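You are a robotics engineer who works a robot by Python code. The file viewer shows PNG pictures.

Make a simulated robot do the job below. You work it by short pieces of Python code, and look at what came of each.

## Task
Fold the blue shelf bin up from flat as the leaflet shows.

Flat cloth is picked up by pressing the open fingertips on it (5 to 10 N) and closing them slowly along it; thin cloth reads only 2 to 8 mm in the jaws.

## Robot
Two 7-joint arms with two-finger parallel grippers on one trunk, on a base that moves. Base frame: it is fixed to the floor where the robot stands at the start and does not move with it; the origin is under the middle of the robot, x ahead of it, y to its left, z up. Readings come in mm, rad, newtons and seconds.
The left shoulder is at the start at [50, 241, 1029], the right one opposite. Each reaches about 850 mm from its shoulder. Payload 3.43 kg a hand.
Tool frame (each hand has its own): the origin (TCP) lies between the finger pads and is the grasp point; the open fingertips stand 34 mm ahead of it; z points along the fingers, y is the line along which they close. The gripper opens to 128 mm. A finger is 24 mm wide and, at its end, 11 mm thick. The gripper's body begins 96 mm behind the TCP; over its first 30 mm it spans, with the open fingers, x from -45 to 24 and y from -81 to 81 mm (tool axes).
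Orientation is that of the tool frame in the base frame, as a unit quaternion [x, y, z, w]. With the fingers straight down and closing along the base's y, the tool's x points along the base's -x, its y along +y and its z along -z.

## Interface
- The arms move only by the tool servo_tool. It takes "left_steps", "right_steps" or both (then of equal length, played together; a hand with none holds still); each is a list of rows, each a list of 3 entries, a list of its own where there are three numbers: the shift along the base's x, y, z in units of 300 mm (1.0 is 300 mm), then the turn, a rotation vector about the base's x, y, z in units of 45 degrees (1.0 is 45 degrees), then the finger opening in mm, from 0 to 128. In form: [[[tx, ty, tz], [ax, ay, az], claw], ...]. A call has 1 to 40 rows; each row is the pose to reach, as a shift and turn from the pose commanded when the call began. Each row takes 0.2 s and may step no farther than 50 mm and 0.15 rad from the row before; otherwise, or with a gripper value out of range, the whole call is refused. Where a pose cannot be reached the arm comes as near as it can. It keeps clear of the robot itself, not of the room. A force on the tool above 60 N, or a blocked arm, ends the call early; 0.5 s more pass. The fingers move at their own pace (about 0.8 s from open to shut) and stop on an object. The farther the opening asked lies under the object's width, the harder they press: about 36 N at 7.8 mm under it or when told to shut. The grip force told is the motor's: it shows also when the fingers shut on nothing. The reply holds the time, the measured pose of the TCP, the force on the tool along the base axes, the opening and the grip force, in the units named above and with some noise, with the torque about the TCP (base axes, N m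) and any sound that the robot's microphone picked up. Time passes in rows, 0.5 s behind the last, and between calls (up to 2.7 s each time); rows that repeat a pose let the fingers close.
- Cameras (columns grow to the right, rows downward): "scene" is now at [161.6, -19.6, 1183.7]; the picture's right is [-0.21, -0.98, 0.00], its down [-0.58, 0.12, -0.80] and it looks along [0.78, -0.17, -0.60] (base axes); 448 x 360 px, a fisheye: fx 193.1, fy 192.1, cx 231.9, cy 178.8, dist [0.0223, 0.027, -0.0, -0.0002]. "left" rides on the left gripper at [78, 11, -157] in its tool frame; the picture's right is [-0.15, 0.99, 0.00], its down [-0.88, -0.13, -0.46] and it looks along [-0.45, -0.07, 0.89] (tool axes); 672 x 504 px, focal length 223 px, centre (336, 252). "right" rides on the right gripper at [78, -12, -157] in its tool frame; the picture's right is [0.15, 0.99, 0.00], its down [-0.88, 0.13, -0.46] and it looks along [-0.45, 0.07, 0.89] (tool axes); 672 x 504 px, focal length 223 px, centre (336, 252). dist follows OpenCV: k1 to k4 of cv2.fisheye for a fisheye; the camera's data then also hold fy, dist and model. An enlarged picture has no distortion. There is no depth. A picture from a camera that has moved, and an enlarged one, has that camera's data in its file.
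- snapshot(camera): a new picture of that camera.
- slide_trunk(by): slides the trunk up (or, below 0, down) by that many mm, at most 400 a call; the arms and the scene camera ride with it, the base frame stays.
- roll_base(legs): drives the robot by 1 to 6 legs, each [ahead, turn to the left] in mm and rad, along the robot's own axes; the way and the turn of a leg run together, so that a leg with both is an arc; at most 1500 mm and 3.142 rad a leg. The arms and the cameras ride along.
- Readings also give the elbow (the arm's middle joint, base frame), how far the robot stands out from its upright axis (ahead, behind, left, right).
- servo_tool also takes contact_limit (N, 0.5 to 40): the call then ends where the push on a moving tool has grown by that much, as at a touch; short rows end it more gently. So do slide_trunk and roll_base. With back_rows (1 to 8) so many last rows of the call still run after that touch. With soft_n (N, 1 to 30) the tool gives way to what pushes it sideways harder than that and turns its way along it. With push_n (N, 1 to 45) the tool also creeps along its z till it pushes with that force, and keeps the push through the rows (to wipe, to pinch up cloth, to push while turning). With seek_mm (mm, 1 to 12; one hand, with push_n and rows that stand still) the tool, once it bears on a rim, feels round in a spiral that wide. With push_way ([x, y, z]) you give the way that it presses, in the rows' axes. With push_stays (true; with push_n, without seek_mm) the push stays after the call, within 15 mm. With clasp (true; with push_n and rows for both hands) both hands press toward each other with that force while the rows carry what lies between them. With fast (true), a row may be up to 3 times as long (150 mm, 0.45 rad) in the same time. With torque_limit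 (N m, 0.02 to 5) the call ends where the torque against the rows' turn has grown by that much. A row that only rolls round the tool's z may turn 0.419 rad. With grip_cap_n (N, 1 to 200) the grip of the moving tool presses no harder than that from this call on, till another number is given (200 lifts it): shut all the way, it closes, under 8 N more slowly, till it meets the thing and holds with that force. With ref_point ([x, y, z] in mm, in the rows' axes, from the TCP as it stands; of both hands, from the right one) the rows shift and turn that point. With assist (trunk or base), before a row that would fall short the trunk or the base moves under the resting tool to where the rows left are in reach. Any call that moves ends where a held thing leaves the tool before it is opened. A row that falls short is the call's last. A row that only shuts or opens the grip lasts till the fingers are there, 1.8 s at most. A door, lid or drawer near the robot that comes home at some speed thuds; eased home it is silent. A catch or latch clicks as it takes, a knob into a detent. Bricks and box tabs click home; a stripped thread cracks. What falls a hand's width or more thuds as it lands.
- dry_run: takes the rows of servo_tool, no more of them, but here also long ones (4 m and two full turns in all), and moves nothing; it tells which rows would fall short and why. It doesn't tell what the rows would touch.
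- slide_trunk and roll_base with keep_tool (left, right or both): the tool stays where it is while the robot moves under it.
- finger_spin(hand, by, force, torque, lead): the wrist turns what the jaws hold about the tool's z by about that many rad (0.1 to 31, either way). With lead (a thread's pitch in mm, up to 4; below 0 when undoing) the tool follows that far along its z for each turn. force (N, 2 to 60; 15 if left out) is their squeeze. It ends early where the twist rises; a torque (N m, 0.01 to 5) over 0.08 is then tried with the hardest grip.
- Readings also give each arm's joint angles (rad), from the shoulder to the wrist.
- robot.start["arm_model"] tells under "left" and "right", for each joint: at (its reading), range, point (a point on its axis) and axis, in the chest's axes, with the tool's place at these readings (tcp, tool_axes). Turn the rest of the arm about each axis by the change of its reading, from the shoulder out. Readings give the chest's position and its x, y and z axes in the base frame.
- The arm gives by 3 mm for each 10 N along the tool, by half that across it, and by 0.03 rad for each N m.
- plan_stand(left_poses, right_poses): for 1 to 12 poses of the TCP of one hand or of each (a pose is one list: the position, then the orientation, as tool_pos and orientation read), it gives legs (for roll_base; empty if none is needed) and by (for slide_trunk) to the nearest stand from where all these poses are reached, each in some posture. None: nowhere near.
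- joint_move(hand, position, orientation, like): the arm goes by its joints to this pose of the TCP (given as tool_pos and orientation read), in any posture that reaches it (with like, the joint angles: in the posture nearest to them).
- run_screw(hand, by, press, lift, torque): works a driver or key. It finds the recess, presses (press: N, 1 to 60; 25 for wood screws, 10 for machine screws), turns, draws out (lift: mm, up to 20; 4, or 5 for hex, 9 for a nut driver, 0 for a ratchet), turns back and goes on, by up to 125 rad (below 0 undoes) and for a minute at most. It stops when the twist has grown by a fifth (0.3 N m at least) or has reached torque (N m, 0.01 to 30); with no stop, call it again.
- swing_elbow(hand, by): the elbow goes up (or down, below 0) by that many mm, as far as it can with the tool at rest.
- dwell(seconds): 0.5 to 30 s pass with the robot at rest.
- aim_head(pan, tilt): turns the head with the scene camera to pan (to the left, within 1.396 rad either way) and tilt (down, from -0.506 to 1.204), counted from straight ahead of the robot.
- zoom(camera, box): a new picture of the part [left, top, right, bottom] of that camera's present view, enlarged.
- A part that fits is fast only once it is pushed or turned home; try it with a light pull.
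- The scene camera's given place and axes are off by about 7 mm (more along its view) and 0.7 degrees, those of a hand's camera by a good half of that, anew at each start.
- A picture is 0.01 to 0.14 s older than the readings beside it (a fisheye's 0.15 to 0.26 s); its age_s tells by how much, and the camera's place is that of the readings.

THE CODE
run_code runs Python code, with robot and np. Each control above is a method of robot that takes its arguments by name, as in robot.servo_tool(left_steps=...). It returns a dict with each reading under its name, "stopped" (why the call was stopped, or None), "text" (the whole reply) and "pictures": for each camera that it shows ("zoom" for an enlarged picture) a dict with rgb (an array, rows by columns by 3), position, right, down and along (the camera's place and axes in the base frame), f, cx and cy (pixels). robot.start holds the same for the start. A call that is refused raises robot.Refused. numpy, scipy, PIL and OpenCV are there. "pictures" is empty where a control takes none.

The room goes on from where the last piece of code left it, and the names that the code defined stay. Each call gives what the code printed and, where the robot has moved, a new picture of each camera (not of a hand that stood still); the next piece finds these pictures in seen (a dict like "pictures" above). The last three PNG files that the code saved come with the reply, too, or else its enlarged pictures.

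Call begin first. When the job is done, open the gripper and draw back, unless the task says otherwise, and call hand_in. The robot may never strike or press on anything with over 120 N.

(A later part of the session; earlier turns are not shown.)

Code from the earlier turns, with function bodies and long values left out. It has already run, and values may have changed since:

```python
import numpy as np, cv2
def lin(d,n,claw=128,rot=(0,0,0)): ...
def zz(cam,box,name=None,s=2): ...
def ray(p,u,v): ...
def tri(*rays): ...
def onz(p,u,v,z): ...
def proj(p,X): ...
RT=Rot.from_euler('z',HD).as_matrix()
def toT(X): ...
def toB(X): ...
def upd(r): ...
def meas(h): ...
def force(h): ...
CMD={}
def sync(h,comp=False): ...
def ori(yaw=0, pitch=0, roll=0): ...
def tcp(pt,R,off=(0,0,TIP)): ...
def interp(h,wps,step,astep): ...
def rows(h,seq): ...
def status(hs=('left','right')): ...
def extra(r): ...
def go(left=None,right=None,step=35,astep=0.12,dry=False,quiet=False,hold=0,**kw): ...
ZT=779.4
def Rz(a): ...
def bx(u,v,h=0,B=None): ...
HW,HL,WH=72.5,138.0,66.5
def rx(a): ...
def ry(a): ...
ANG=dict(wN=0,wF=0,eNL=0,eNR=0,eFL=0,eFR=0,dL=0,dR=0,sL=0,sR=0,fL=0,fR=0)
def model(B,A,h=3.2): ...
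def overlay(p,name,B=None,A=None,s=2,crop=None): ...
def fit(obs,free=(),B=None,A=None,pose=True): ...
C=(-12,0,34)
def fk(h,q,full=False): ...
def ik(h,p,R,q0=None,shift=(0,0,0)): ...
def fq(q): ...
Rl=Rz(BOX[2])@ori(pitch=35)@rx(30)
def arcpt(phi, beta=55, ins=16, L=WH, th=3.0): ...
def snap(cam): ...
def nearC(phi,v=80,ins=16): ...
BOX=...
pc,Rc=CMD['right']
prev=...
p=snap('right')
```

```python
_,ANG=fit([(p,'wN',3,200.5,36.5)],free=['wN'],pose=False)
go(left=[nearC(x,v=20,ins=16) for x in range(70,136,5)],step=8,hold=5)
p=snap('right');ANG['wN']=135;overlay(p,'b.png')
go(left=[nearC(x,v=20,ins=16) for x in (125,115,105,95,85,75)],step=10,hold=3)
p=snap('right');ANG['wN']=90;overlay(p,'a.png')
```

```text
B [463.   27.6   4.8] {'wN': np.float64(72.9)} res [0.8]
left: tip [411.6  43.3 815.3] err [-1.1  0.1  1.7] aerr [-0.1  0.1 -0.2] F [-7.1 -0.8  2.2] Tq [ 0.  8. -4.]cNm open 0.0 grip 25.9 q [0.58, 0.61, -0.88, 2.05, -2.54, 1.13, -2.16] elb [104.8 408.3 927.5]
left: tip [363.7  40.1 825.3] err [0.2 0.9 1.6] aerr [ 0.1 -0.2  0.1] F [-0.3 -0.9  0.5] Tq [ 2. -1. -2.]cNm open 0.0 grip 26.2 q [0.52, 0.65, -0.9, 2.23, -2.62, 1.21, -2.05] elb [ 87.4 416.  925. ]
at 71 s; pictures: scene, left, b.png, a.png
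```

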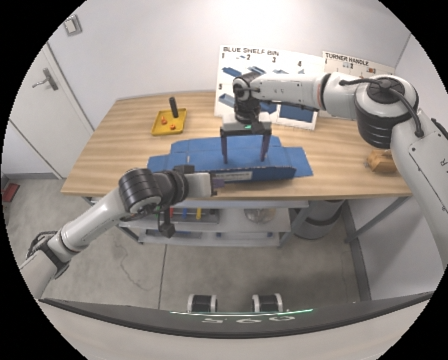

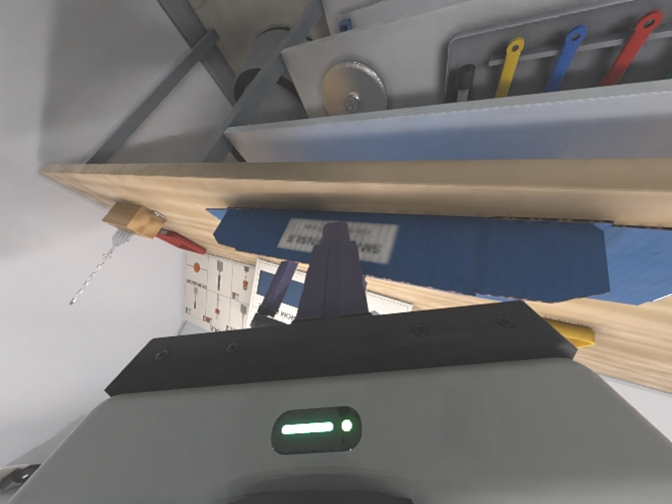

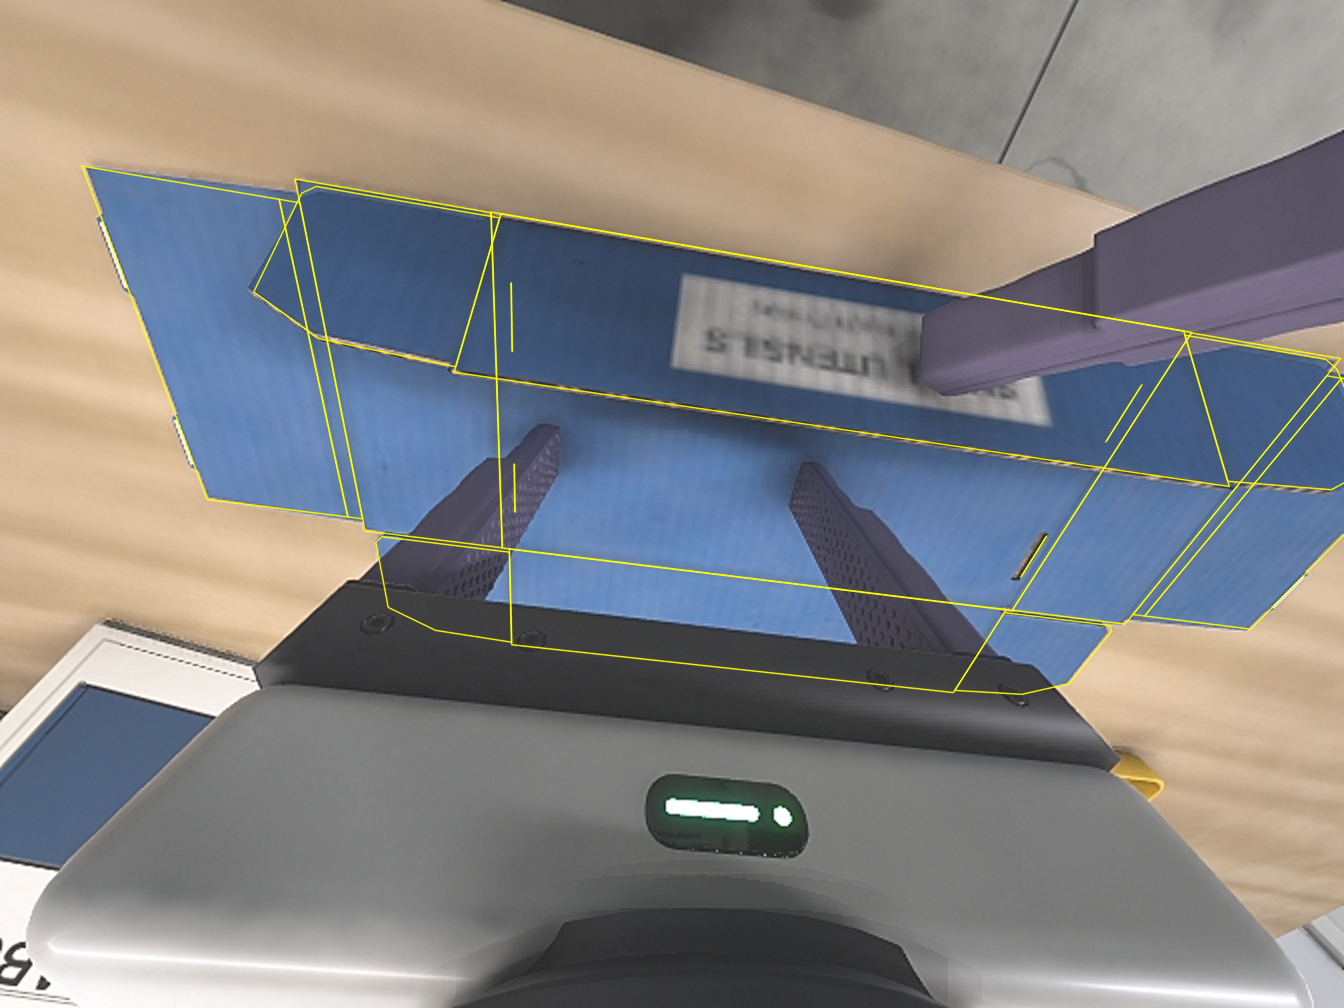

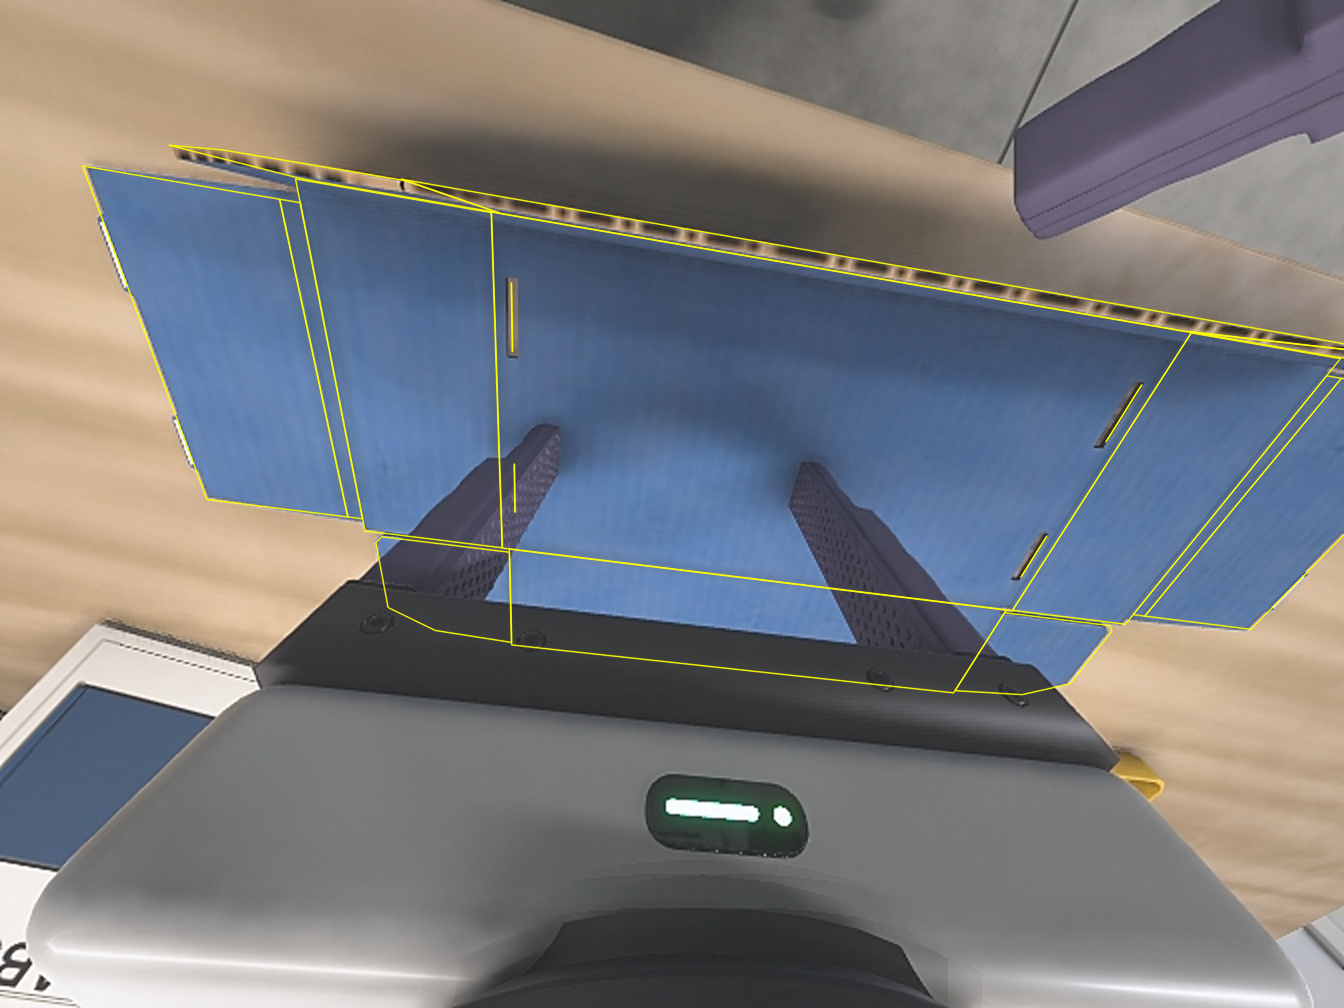

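```python
ANG['wN']=92
R=ori()
go(left=[(CMD['left'][0]+[-30,20,40],Rl,0),(tcp([330,230,930],Rz(0)@ori(pitch=20)@rx(15)),ori(pitch=20)@rx(15),0),(tcp([330,380,990],R),R,0)],step=30)
pc,Rc=CMD['right']
Rg=ori(yaw=BOX[2]-90)
go(right=[(pc+[0,0,20],Rc),(pc+[0,0,110],Rc,50)],step=20)
go(right=[(tcp(bx(-72,0,100),Rg),Rg,50)],step=25,hold=1)
def turnpath(h,c0,a0,c1,a1,off,yaw_off,hh,n=18,bulge=(0,0),claw=None):
    out=[]
    for t in np.linspace(0,1,n+1)[1:]:
        c=np.array(c0)*(1-t)+np.array(c1)*t+np.array(bulge)*np.sin(np.pi*t);a=a0+(a1-a0)*t
        Rk=ori(yaw=a+yaw_off);out.append((tcp(bx(off[0],off[1],hh,B=[c[0],c[1],a]),Rk),Rk,claw))
    return out
go(right=turnpath('right',BOX[:2],BOX[2],[440,-40],-180,(-72,0),-90,65,bulge=(-60,0)),dry=True)
```

```text
left: tip [330.1 379.7 990.5] err [ 0.2 -0.3  0.5] aerr [-0.   0.2 -0.1] F [ 0.1  0.2 -0.2] Tq [ 0.  0. -3.]cNm open 0.0 grip 26.5 q [1.39, 1.15, -0.98, 1.76, -1.57, 2.0, -2.55] elb [  93.1  516.5 1135.2]
right: tip [482.2 -30.1 880.7] err [-0.3  0.7 -1.1] aerr [ 0.1 -0.1  0.1] F [0.2 0.4 0.1] Tq [-1. -0. -1.]cNm open 49.8 grip 0.0 q [1.8, -0.02, -2.09, 0.87, -1.04, 1.34, -2.48] elb [ 255.2 -217.6 1209.6]
right: tip [389.1  22.  878.7] err [-2.2  0.6 -0.7] aerr [-0.1 -0.2  0. ] F [-0.4  0.  -1. ] Tq [-1.  3.  0.]cNm open 49.8 grip 0.1 q [2.02, -0.07, -2.25, 1.29, -0.88, 1.11, -0.62] elb [ 235.2 -202.1 1272.5]
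every row is in reach
at 80 s; pictures: scene, right, left
```

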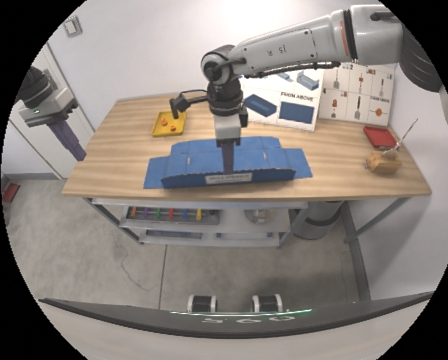

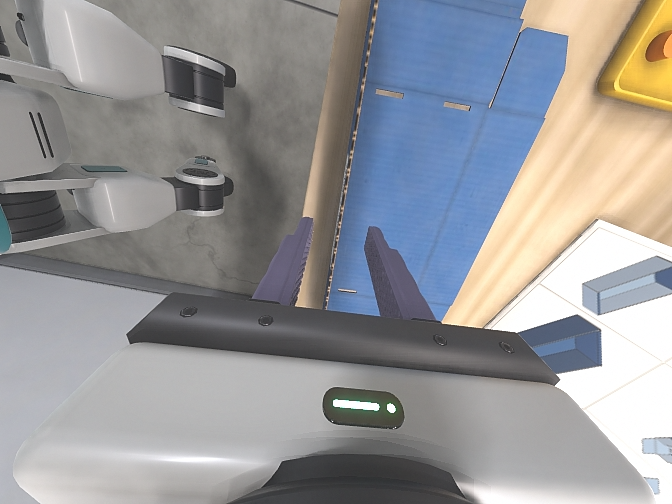

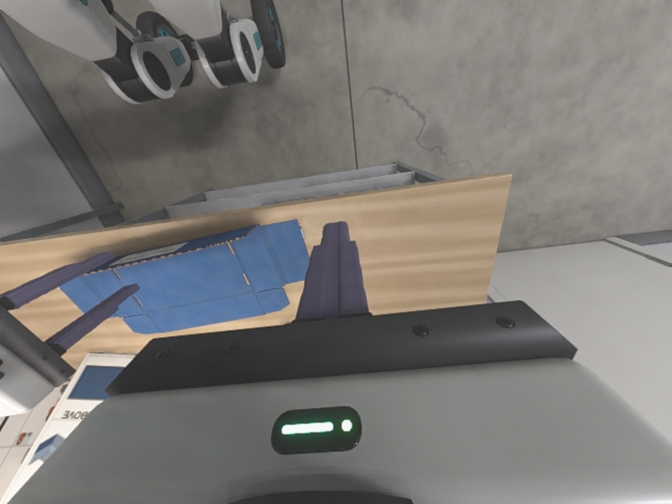

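```python
def sweep(c0,a0,c1,a1,bulge,A=None):
    la,lb=np.array([739,85.]),np.array([652,-320.]);nn=np.array([-(la-lb)[1],(la-lb)[0]]);nn/=np.linalg.norm(nn)
    res=[]
    for t in np.linspace(0,1,37):
        c=np.array(c0)*(1-t)+np.array(c1)*t+np.array(bulge)*np.sin(np.pi*t);a=a0+(a1-a0)*t
        X=np.vstack(list(model([c[0],c[1],a],A or ANG).values()))[:,:2]
        dl=((X-la)@nn).min();dt=np.hypot(np.maximum(622-X[:,0],0),np.maximum(208-X[:,1],0)).min()
        res.append((dl,dt,X[:,0].min()))
    print('min leaflet, tray, min x',np.array(res).min(0))
sweep(BOX[:2],BOX[2],[440,-40],-180,(-60,0))
sweep(BOX[:2],BOX[2],[440,-40],-180,(-70,-10))
go(right=[(tcp(bx(-71,0,22),Rg),Rg,50)],step=12,hold=1)
go(right=[(CMD['right'][0],Rg,0)],hold=6,grip_cap_n=25)
go(right=[(CMD['right'][0]+[0,0,45],Rg,0)],step=8,hold=2)
```

```text
min leaflet, tray, min x [ 29.6   0.  106.7]
min leaflet, tray, min x [35.9  4.4 97.1]
right: tip [390.6  22.9 800.5] err [-1.7  1.3 -0.9] aerr [-0.1 -0.1  0.2] F [0.5 0.  0. ] Tq [-3.  1. -1.]cNm open 49.8 grip 0.0 q [1.83, -0.07, -2.24, 1.25, -1.05, 1.04, -0.57] elb [ 253.1 -203.2 1215. ]
right: tip [391.9  21.1 801.1] err [-0.4 -0.4 -0.3] aerr [-0.2 -0.1  0. ] F [-0.1 -0.5  0.5] Tq [-3. -4.  0.]cNm open 2.3 grip 21.2 q [1.83, -0.07, -2.24, 1.25, -1.05, 1.04, -0.56] elb [ 251.  -203.8 1212.5]
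right: tip [392.   24.  846.2] err [-0.1  2.4 -0.2] aerr [-0.   0.2  0.1] F [-0.3  0.3 -0.3] Tq [-0.  5.  2.]cNm open 2.0 grip 20.2 q [1.9, -0.04, -2.19, 1.27, -1.01, 1.12, -0.58] elb [ 245.6 -208.5 1237.3]
at 88 s; pictures: scene, right
```

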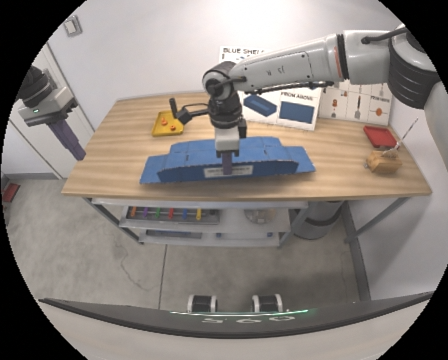

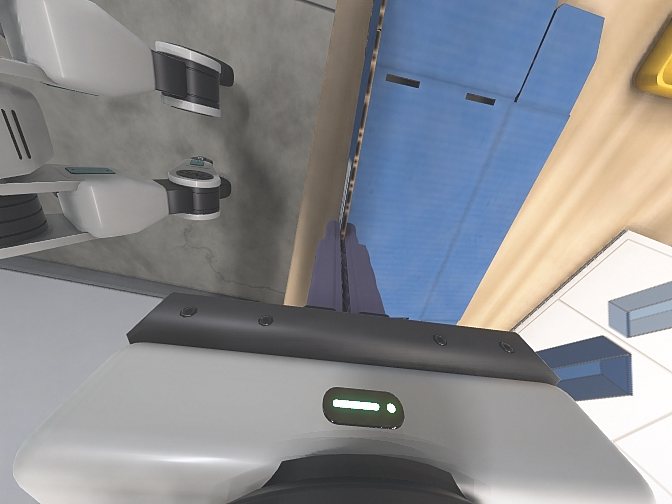

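```python
sweep([405,-35],BOX[2],[400,-40],-180,(-15,0))
go(right=turnpath('right',BOX[:2],BOX[2],[405,-35],BOX[2],(-71,0),-90,75,n=4),step=15,hold=1)
pl=zz('left',[0,150,360,420],'a.png',2)
ps=zz('scene',[130,110,330,230],'b.png')
```

```text
min leaflet, tray, min x [ 32.1  48.7 102.7]
right: tip [333.3 -39.4 853.9] err [-0.9  1.7 -0.5] aerr [-0.1  0.1  0.1] F [ 0.2 -0.3 -1. ] Tq [-0.  1.  3.]cNm open 2.0 grip 20.8 q [2.05, 0.16, -2.23, 1.7, -1.09, 1.0, -0.42] elb [ 231.6 -274.7 1277.3]
at 90 s; pictures: scene, right, a.png, b.png
```

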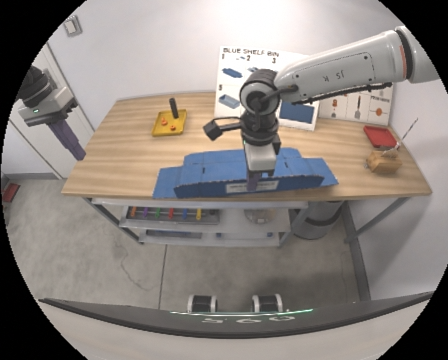

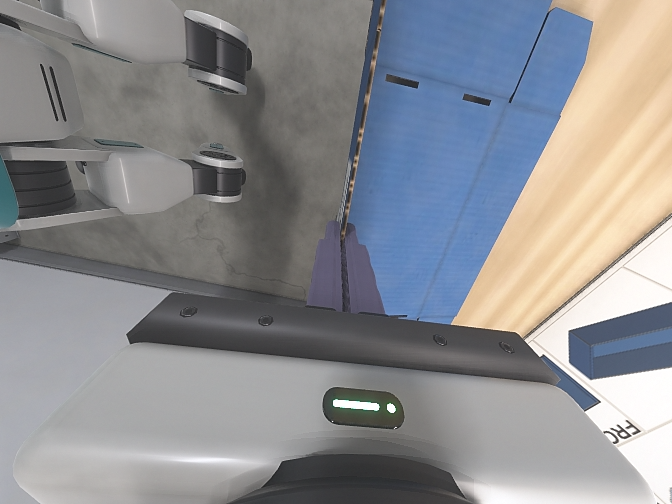

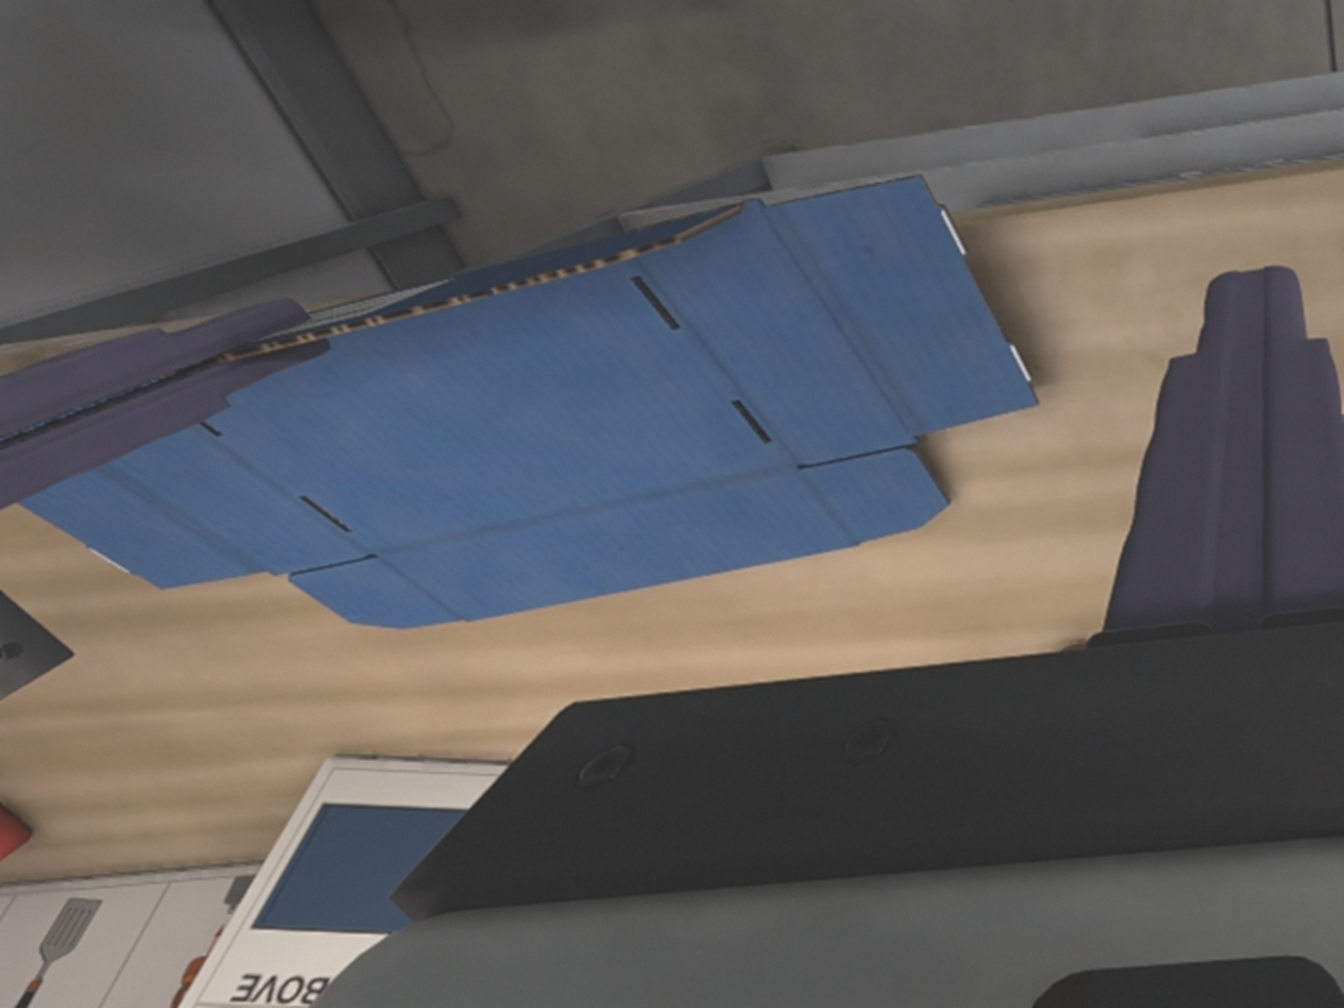

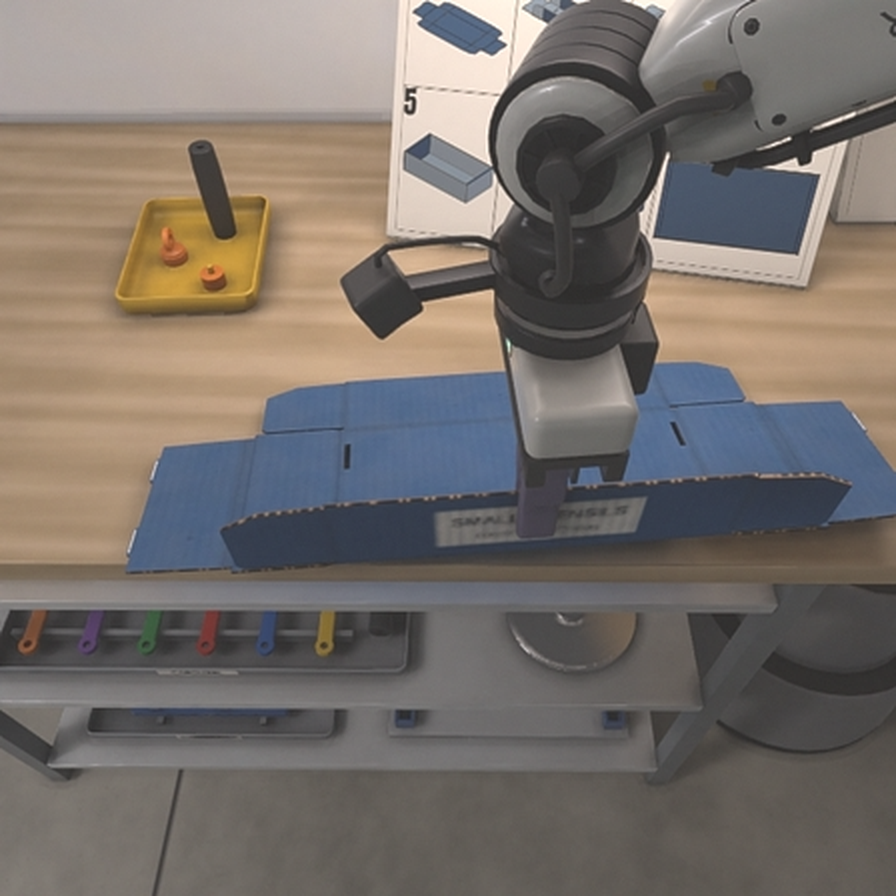

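```python
for a,b in [((860,544),(345,381)),((1039,403),(161,447)),((921,176),(127,572))]:
    X,e=tri(ray(pl,a[0]/2,a[1]/2),ray(ps,b[0]/2,b[1]/2));print(toT(X)-[0,0,ZT],e)
go(right=[(CMD['right'][0]+[0,0,40],Rg,0)],step=10,quiet=True)
tp=turnpath('right',[405,-35],BOX[2],[400,-40],-180,(-71,0),-90,115,n=36,bulge=(-15,0))
go(right=tp[:18],step=15,astep=0.1,hold=1)
```

```text
[536.8 103.7 -10.4] [0.7, 0.7]
[447.  245.9   6.4] [2.0, 2.0]
[316.1 232.4  28.6] [2.2, 2.2]
right: tip [384.3  34.7 894.7] err [-0.2  1.2  0.3] aerr [0.1 0.  0.3] F [0.1 0.  0. ] Tq [ 2. -1. -2.]cNm open 2.0 grip 20.6 q [2.05, -0.09, -2.24, 1.29, -0.83, 1.12, 0.99] elb [ 231.3 -196.3 1283.3]
at 95 s; pictures: scene, right
```

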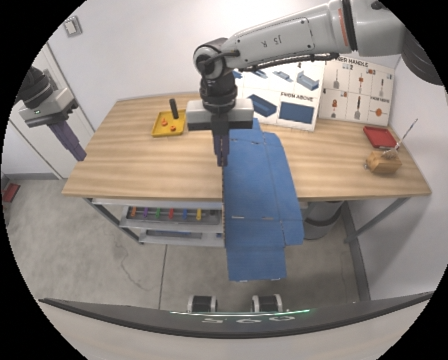

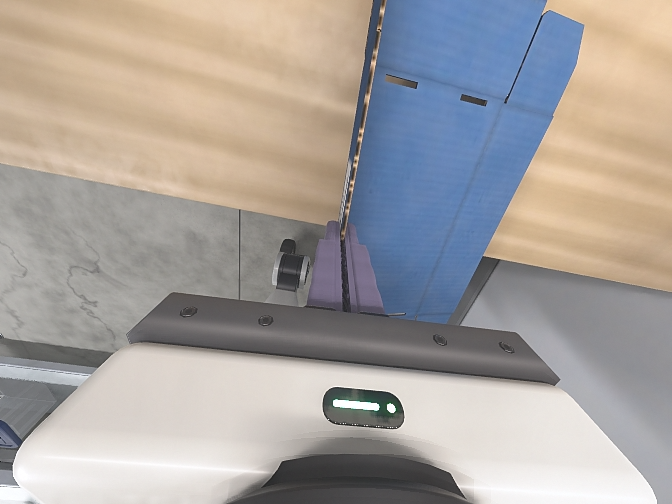

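```python
p=seen['right'];ph,Rh=meas('right')
def intool(p,u,v,h,axis,val):
    ph,Rh=meas(h);o,d=ray(p,u,v);o=Rh.T@(toT(o)-ph);d=Rh.T@RT.T@d
    return o+d*(val-o[axis])/d[axis]
for uv,val in(((555,118),134.5),((506,102),136),((402,81),131.3),((473,100),131.3)): print(intool(p,*uv,'right',0,val)-[0,0,34])
go(right=tp[18:],step=15,astep=0.1,hold=1)
```

```text
[134.5 233.8 105.9]
[136.  157.2  83.4]
[131.3  40.8  55. ]
[131.3 119.5  76.2]
right: tip [469.8 -39.4 894.8] err [-1.1  0.5  0.4] aerr [0.1 0.3 0. ] F [-0.4  1.  -0.1] Tq [ 0. -5.  2.]cNm open 2.0 grip 20.6 q [1.89, 0.02, -2.19, 0.98, -0.94, 1.29, 2.34] elb [ 251.2 -231.8 1230.5]
at 99 s; pictures: scene, right
```

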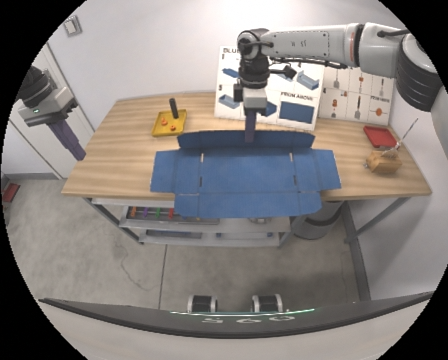

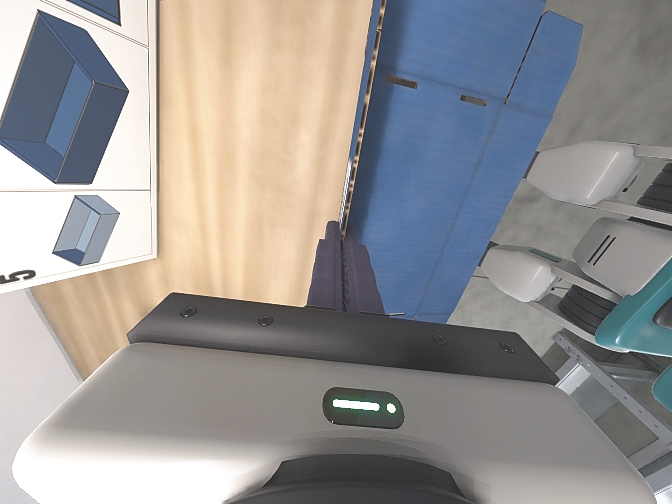

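```python
Rg=ori(yaw=-270)
B1=[442,-40,-180]
go(right=[(tcp(bx(-71,0,100,B1),Rg),Rg,0),(tcp(bx(-71,0,35,B1),Rg),Rg,0)],step=10,hold=1)
go(right=[(tcp(bx(-71,0,21.5,B1),Rg),Rg,0)],step=3,hold=2)
```

```text
right: tip [513.1 -39.  813.3] err [ 0.   0.9 -1.1] aerr [ 0.2 -0.1  0.2] F [-0.2  1.2 -0.5] Tq [1. 3. 0.]cNm open 2.0 grip 20.5 q [1.62, -0.13, -2.2, 0.54, -0.98, 1.3, 2.14] elb [ 255.6 -184.4 1154.4]
right: tip [512.5 -39.5 813.3] err [-0.6  0.4 12.4] aerr [ 0.1 -0.2  0.2] F [-4.2 -1.2 21.5] Tq [-5. 24.  3.]cNm open 2.0 grip 20.6 q [1.61, -0.14, -2.2, 0.52, -0.98, 1.3, 2.13] elb [ 258.6 -184.  1147.2]
at 103 s; pictures: scene, right
```

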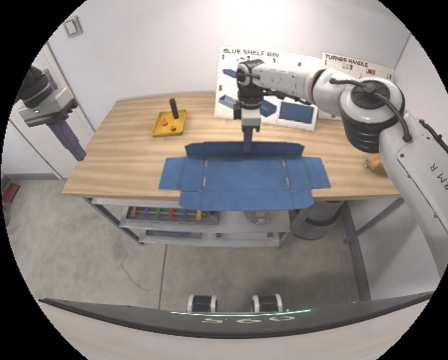

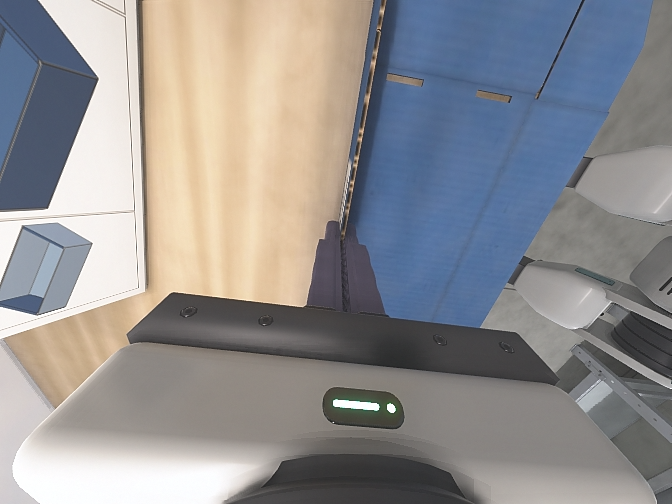

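```python
go(right=[(tcp(bx(-71,0,33,B1),Rg),Rg,0)],step=4,hold=1)
go(right=[(CMD['right'][0],Rg,40)],hold=4,quiet=True,grip_cap_n=200)
go(right=[(tcp(bx(-68,0,95,B1),Rg),Rg,40)],step=15,quiet=True)
BOX=[442,-40,0]
go(right=[(tcp(bx(20,-20,100),ori(yaw=-180)),ori(yaw=-180),110),(tcp(bx(15,-40,100),ori(yaw=-90)),ori(yaw=-90),110),(tcp(bx(12,-40,100),ori()),ori(),110)],astep=0.14,hold=1)
ANG.update(wN=0,wF=90)
p=snap('right');overlay(p,'a.png')
```

```text
right: tip [512.5 -39.5 813.3] err [-0.6  0.4  0.9] aerr [ 0.2 -0.1  0.2] F [-0.4 -0.2  2.6] Tq [0. 3. 1.]cNm open 2.0 grip 20.4 q [1.62, -0.13, -2.2, 0.55, -0.98, 1.3, 2.15] elb [ 259.2 -185.1 1155.6]
right: tip [452.5 -78.9 879.7] err [-1.6  1.1  0.3] aerr [ 0.  -0.2  0.5] F [ 0.2  0.  -0.1] Tq [ 1.  0. -1.]cNm open 110.1 grip 0.0 q [1.71, 0.26, -1.79, 1.2, -1.38, 1.44, -2.24] elb [ 254.  -303.8 1185.5]
at 115 s; pictures: scene, right, a.png
```

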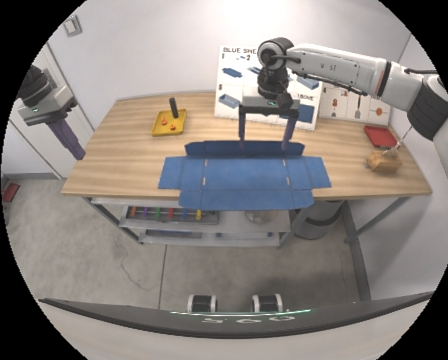

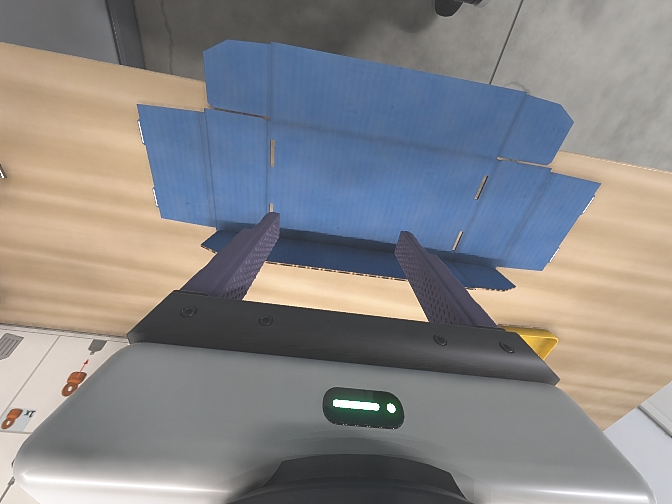

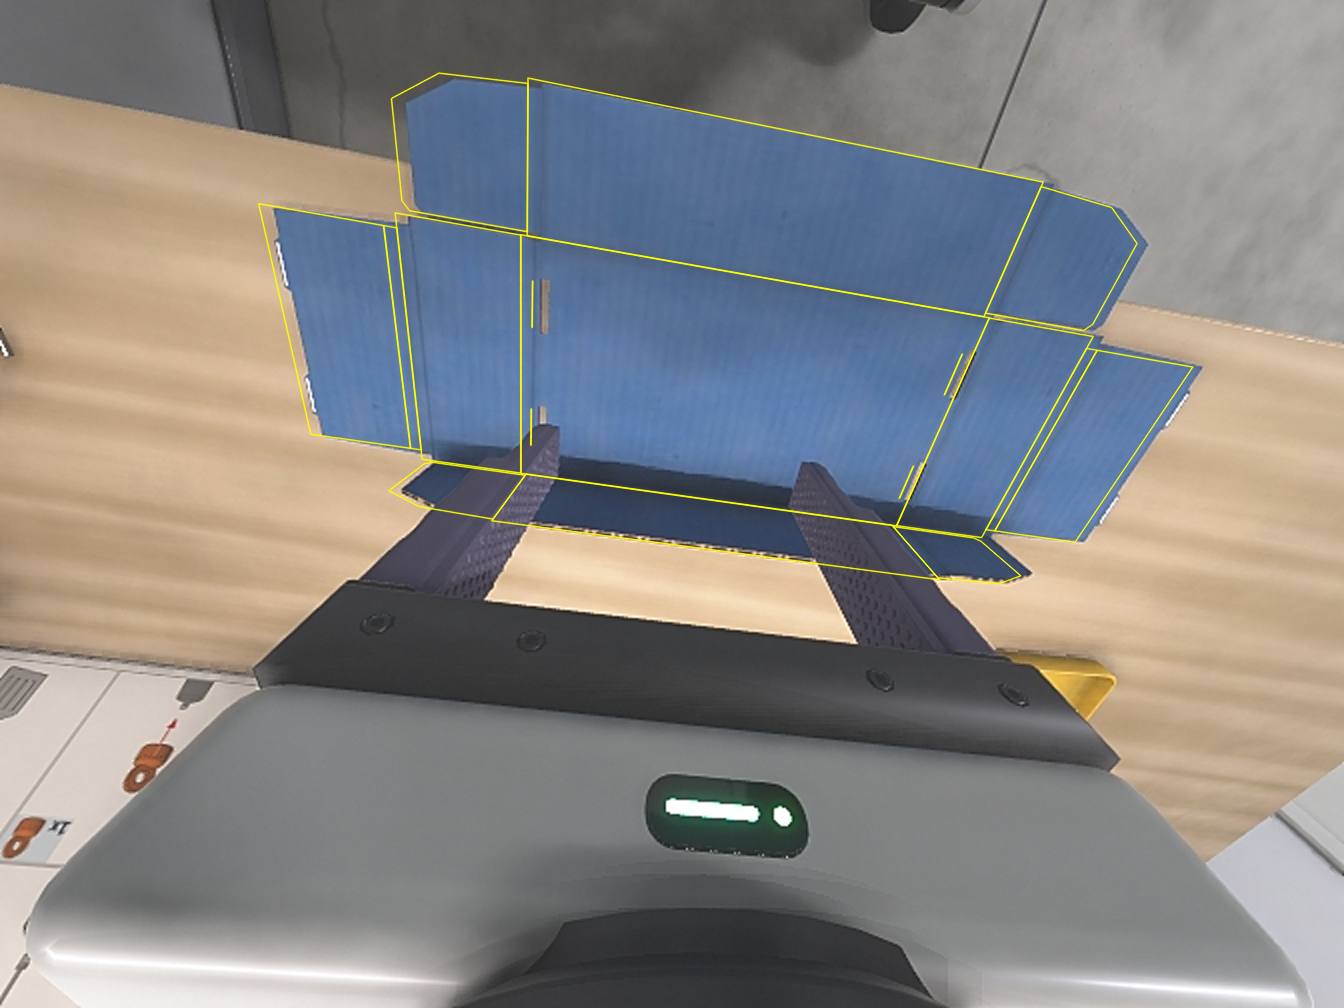

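```python
BOX,ANG=fit([(p,'slotNL',None,481.5,187.5),(p,'slotFL',None,457,240.5),(p,'slotNR',None,272.5,153.5),(p,'fR',3,137,104),(p,'fL',3,601.5,183),(p,'fR',2,160.5,218),(p,'fL',2,543,270.5),(p,'eFL',3,515.5,286.5),(p,'eFR',3,200.5,245)],free=['wF'])
Rr=ori(yaw=BOX[2])
go(right=[(tcp(bx(15,-45,14),Rr),Rr,110)],step=15,hold=1,quiet=True)
go(right=[(tcp(bx(15,-45,3.4-10),Rr),Rr,110)],step=3,hold=3)
Rl=Rz(BOX[2])@ori(pitch=35)@rx(30)
VV=30
path=[(tcp(bx(-110,300,120),Rl,C),Rl,0),(tcp(bx(-120,180,70),Rl,C),Rl,0),(tcp(bx(-155,VV,30),Rl,C),Rl,0),(tcp(bx(-158,VV,-25),Rl,C),Rl,0),(tcp(bx(-128,VV,-25),Rl,C),Rl,0)]
go(left=path+[nearC(x,v=VV) for x in range(0,136,15)],dry=True)
```

```text
B [441.6 -33.1   0.2] {'wF': np.float64(91.7)} res [0.4 1.5 0.9 1.  0.3 0.4 0.9 0.9 0.3]
right: tip [456.9 -77.3 782.2] err [0.  0.7 9.4] aerr [ 0.  -0.2  0. ] F [-3.2 -3.1 18.3] Tq [-12.  17.   2.]cNm open 110.1 grip 0.1 q [1.57, 0.21, -1.9, 1.12, -1.42, 1.28, -2.26] elb [ 258.4 -288.1 1136.9]
left hand would fall short: row 17, 18 (row 17: joint 5 at its end (1 is at the shoulder); short by 13.0 mm and 0.0 rad; another posture of the arm reaches the last pose; with assist the robot looks for a place from which the rows are in reach)
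at 118 s; pictures: scene, right
```

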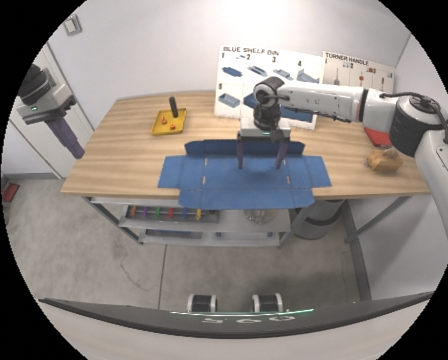

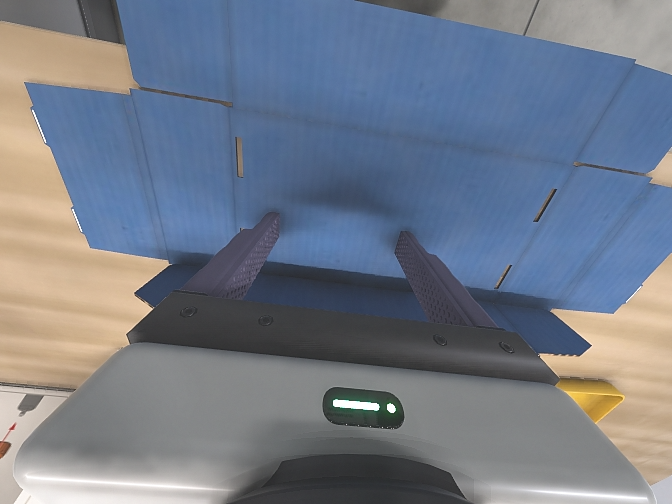

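```python
Rl=Rz(BOX[2])@ori(pitch=33)@rx(38)
VV=50
path=[(tcp(bx(-100,300,120),Rl,C),Rl,0),(tcp(bx(-115,180,60),Rl,C),Rl,0),(tcp(bx(-153,VV,25),Rl,C),Rl,0),(tcp(bx(-156,VV,-25),Rl,C),Rl,0),(tcp(bx(-128,VV,-25),Rl,C),Rl,0)]
r=go(left=path+[nearC(x,v=VV) for x in range(0,136,15)],dry=True)
if 'every row' in r['text']:
    go(left=path[:3],step=25,hold=1)
    go(left=path[3:],step=10,hold=2)
```

```text
left hand would fall short: row 8 (row 8: joint 7 at its end (1 is at the shoulder); short by 17.0 mm and 0.105 rad; another posture of the arm reaches the last pose; with assist the robot looks for a place from which the rows are in reach)
at 118 s; pictures: scene
```

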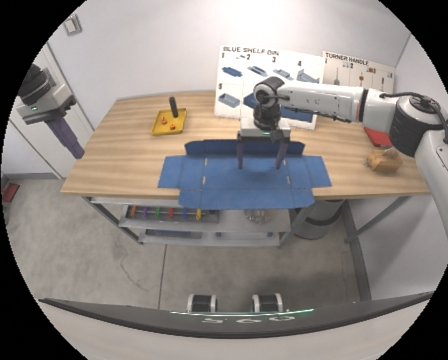

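```python
Rm=ori(pitch=30)@rx(20)
path=[(tcp(bx(-100,250,120),Rm,C),Rm,0),(tcp(bx(-115,150,60),Rl,C),Rl,0),(tcp(bx(-153,VV,25),Rl,C),Rl,0),(tcp(bx(-156,VV,-25),Rl,C),Rl,0),(tcp(bx(-128,VV,-25),Rl,C),Rl,0)]
r=go(left=path+[nearC(x,v=VV) for x in range(0,136,15)],dry=True)
if 'every row' in r['text']:
    go(left=path[:3],step=25,hold=1)
    go(left=path[3:],step=10,hold=2)
```

```text
every row is in reach
left: tip [279.1  16.1 798. ] err [ 0.9 -0.2  0.2] aerr [-0.  -0.  -0.1] F [ 0.6 -1.3  0.1] Tq [-1. -0. -3.]cNm open 0.0 grip 26.3 q [0.65, 0.9, -1.29, 2.34, -2.68, 0.84, -1.85] elb [ 82.7 471.5 977.5]
left: tip [303.3  19.  747.9] err [ 0.1  2.7 -0. ] aerr [-0.  -0.1 -0.2] F [-0.3  0.  -0.4] Tq [-0.  1. -1.]cNm open 0.0 grip 26.8 q [0.62, 0.85, -1.32, 2.15, -2.7, 0.69, -1.91] elb [ 83.7 461.3 968.7]
at 125 s; pictures: scene, left
```

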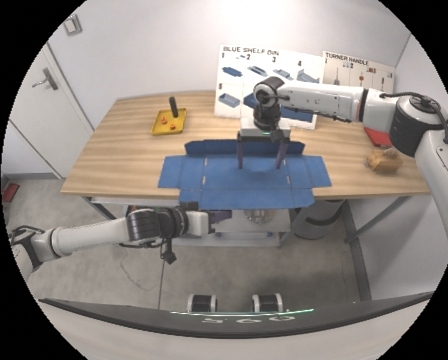

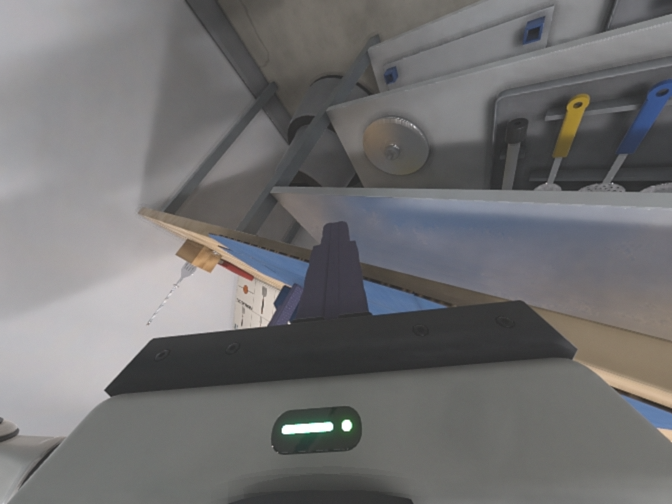

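```python
prev=-5
for phi in (50,90,130):
    go(left=[nearC(x,v=VV) for x in np.arange(prev+5,phi+1,5)],step=7,hold=4);prev=phi
status(['right'])
p=snap('right');ANG['wN']=130;overlay(p,'b.png')
go(left=[nearC(x,v=VV) for x in (120,110,100,90,80,72)],step=10,hold=3)
p=snap('right');ANG['wN']=90;overlay(p,'a.png')
```

```text
left: tip [320.7  18.7 811.6] err [-2.1  2.2 -0.2] aerr [ 0.2  0.1 -0.1] F [-4.4  2.4 -3.3] Tq [8. 6. 0.]cNm open 0.0 grip 26.6 q [0.77, 0.87, -1.28, 2.24, -2.5, 0.81, -1.94] elb [103.4 467.9 993.3]
left: tip [353.3  17.5 827.1] err [-2.4  0.9  0.6] aerr [ 0.1  0.2 -0.2] F [-4.9  1.5 -1.2] Tq [-0. 15. -8.]cNm open 0.0 grip 26.6 q [0.86, 0.84, -1.26, 2.16, -2.36, 0.81, -2.01] elb [ 123.5  461.7 1000.7]
left: tip [387.3  14.7 822.1] err [-1.7 -1.7  5.2] aerr [-0.4 -0.6 -0.6] F [-4.4 -1.2  4.6] Tq [ -9.  -4. -11.]cNm open 0.0 grip 26.4 q [0.9, 0.81, -1.27, 2.03, -2.27, 0.74, -2.11] elb [ 132.1  452.9 1005.9]
right: tip [458.3 -76.5 783.4] err [ 1.2  1.5 10.6] aerr [ 0.1 -0.6 -0.6] F [ 2.  -1.3 17.5] Tq [-16.  11. -24.]cNm open 109.6 grip 0.1 q [1.57, 0.21, -1.9, 1.11, -1.42, 1.27, -2.25] elb [ 259.5 -287.  1136.8]
left: tip [339.7  16.5 824. ] err [-0.6 -0.   0.8] aerr [ 0.  -0.1 -0.1] F [0.  0.3 0.9] Tq [ 2. -3.  0.]cNm open 0.0 grip 26.4 q [0.85, 0.86, -1.28, 2.2, -2.42, 0.81, -1.96] elb [117.3 466.7 999.5]
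at 135 s; pictures: scene, left, b.png, a.png
```

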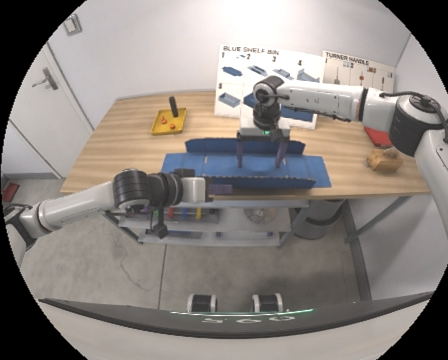

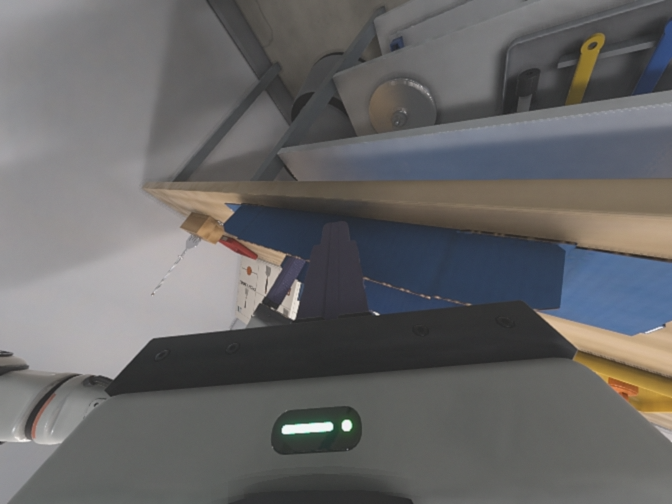

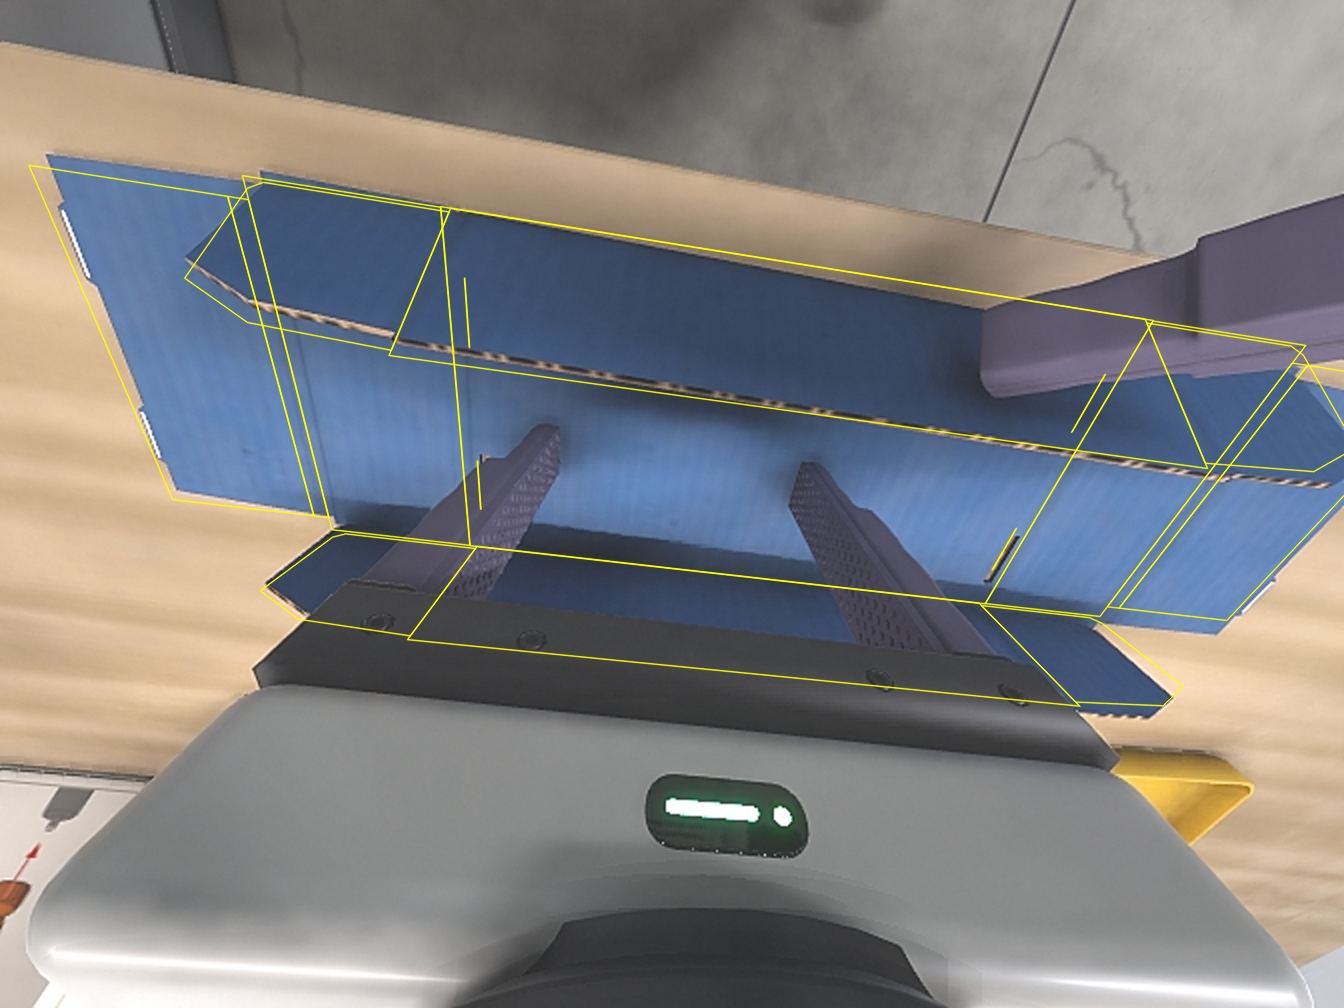

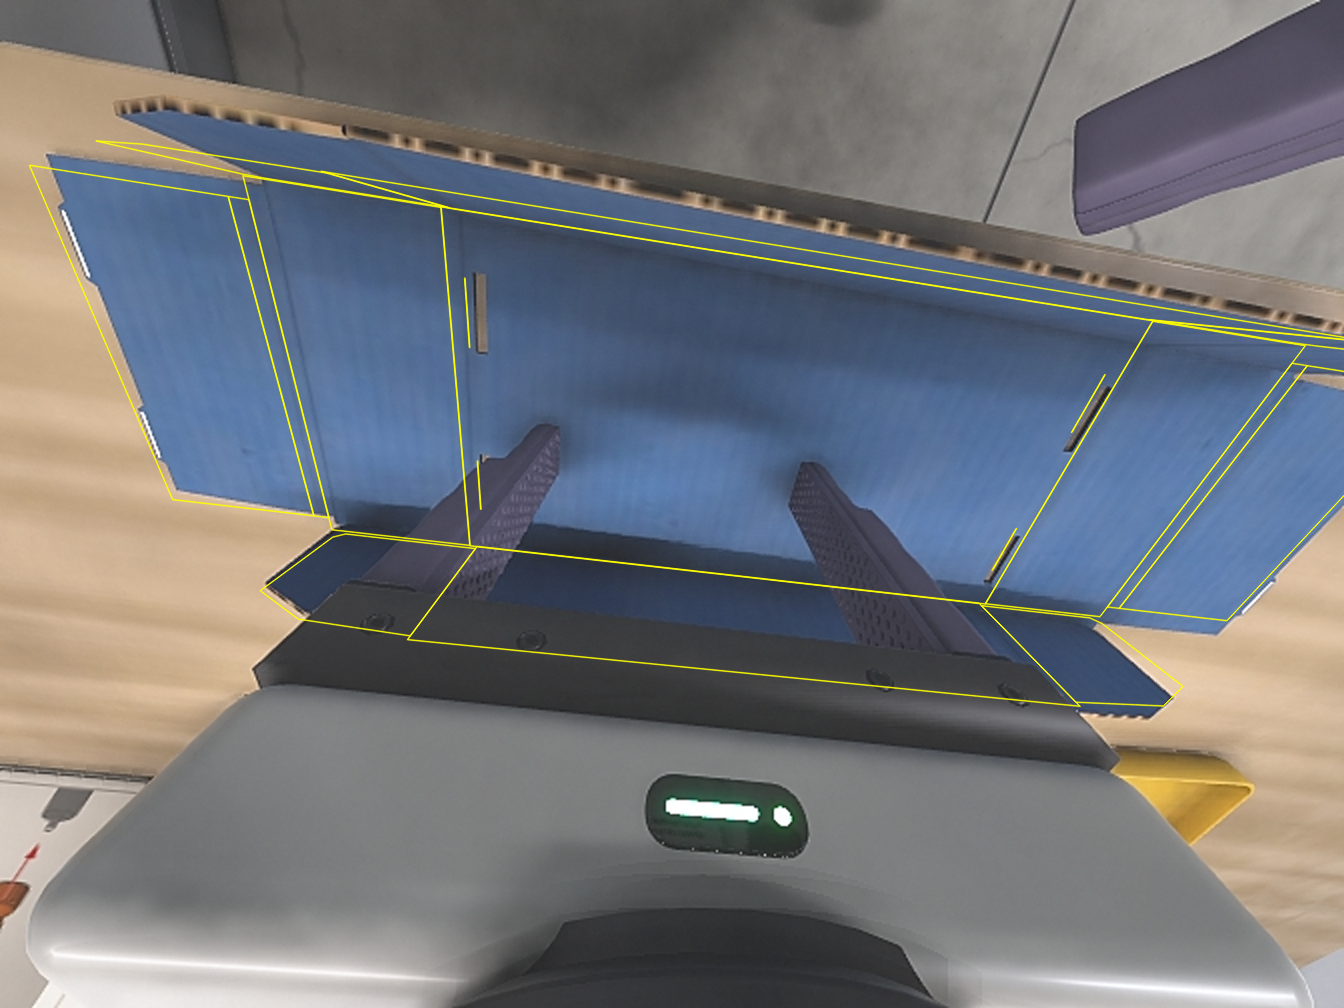

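```python
BOX,ANG=fit([(p,'slotNL',None,544,209),(p,'slotFL',None,501,279),(p,'slotNR',None,240,156.5),(p,'fR',3,23.5,77),(p,'fR',2,88,244.5),(p,'fL',2,609,317),(p,'wN',3,172,66),(p,'eNR',3,57.5,54),(p,'eFL',3,588,348),(p,'eFR',3,132.5,292)],free=['wF','wN'])
```

```text
B [444.  -28.8  -1.3] {'wF': np.float64(92.5), 'wN': np.float64(84.1)} res [1.  1.1 0.1 1.2 1.1 0.2 0.1 0.7 0.4 0.3]
at 135 s; pictures: none, as the robot has not moved
```

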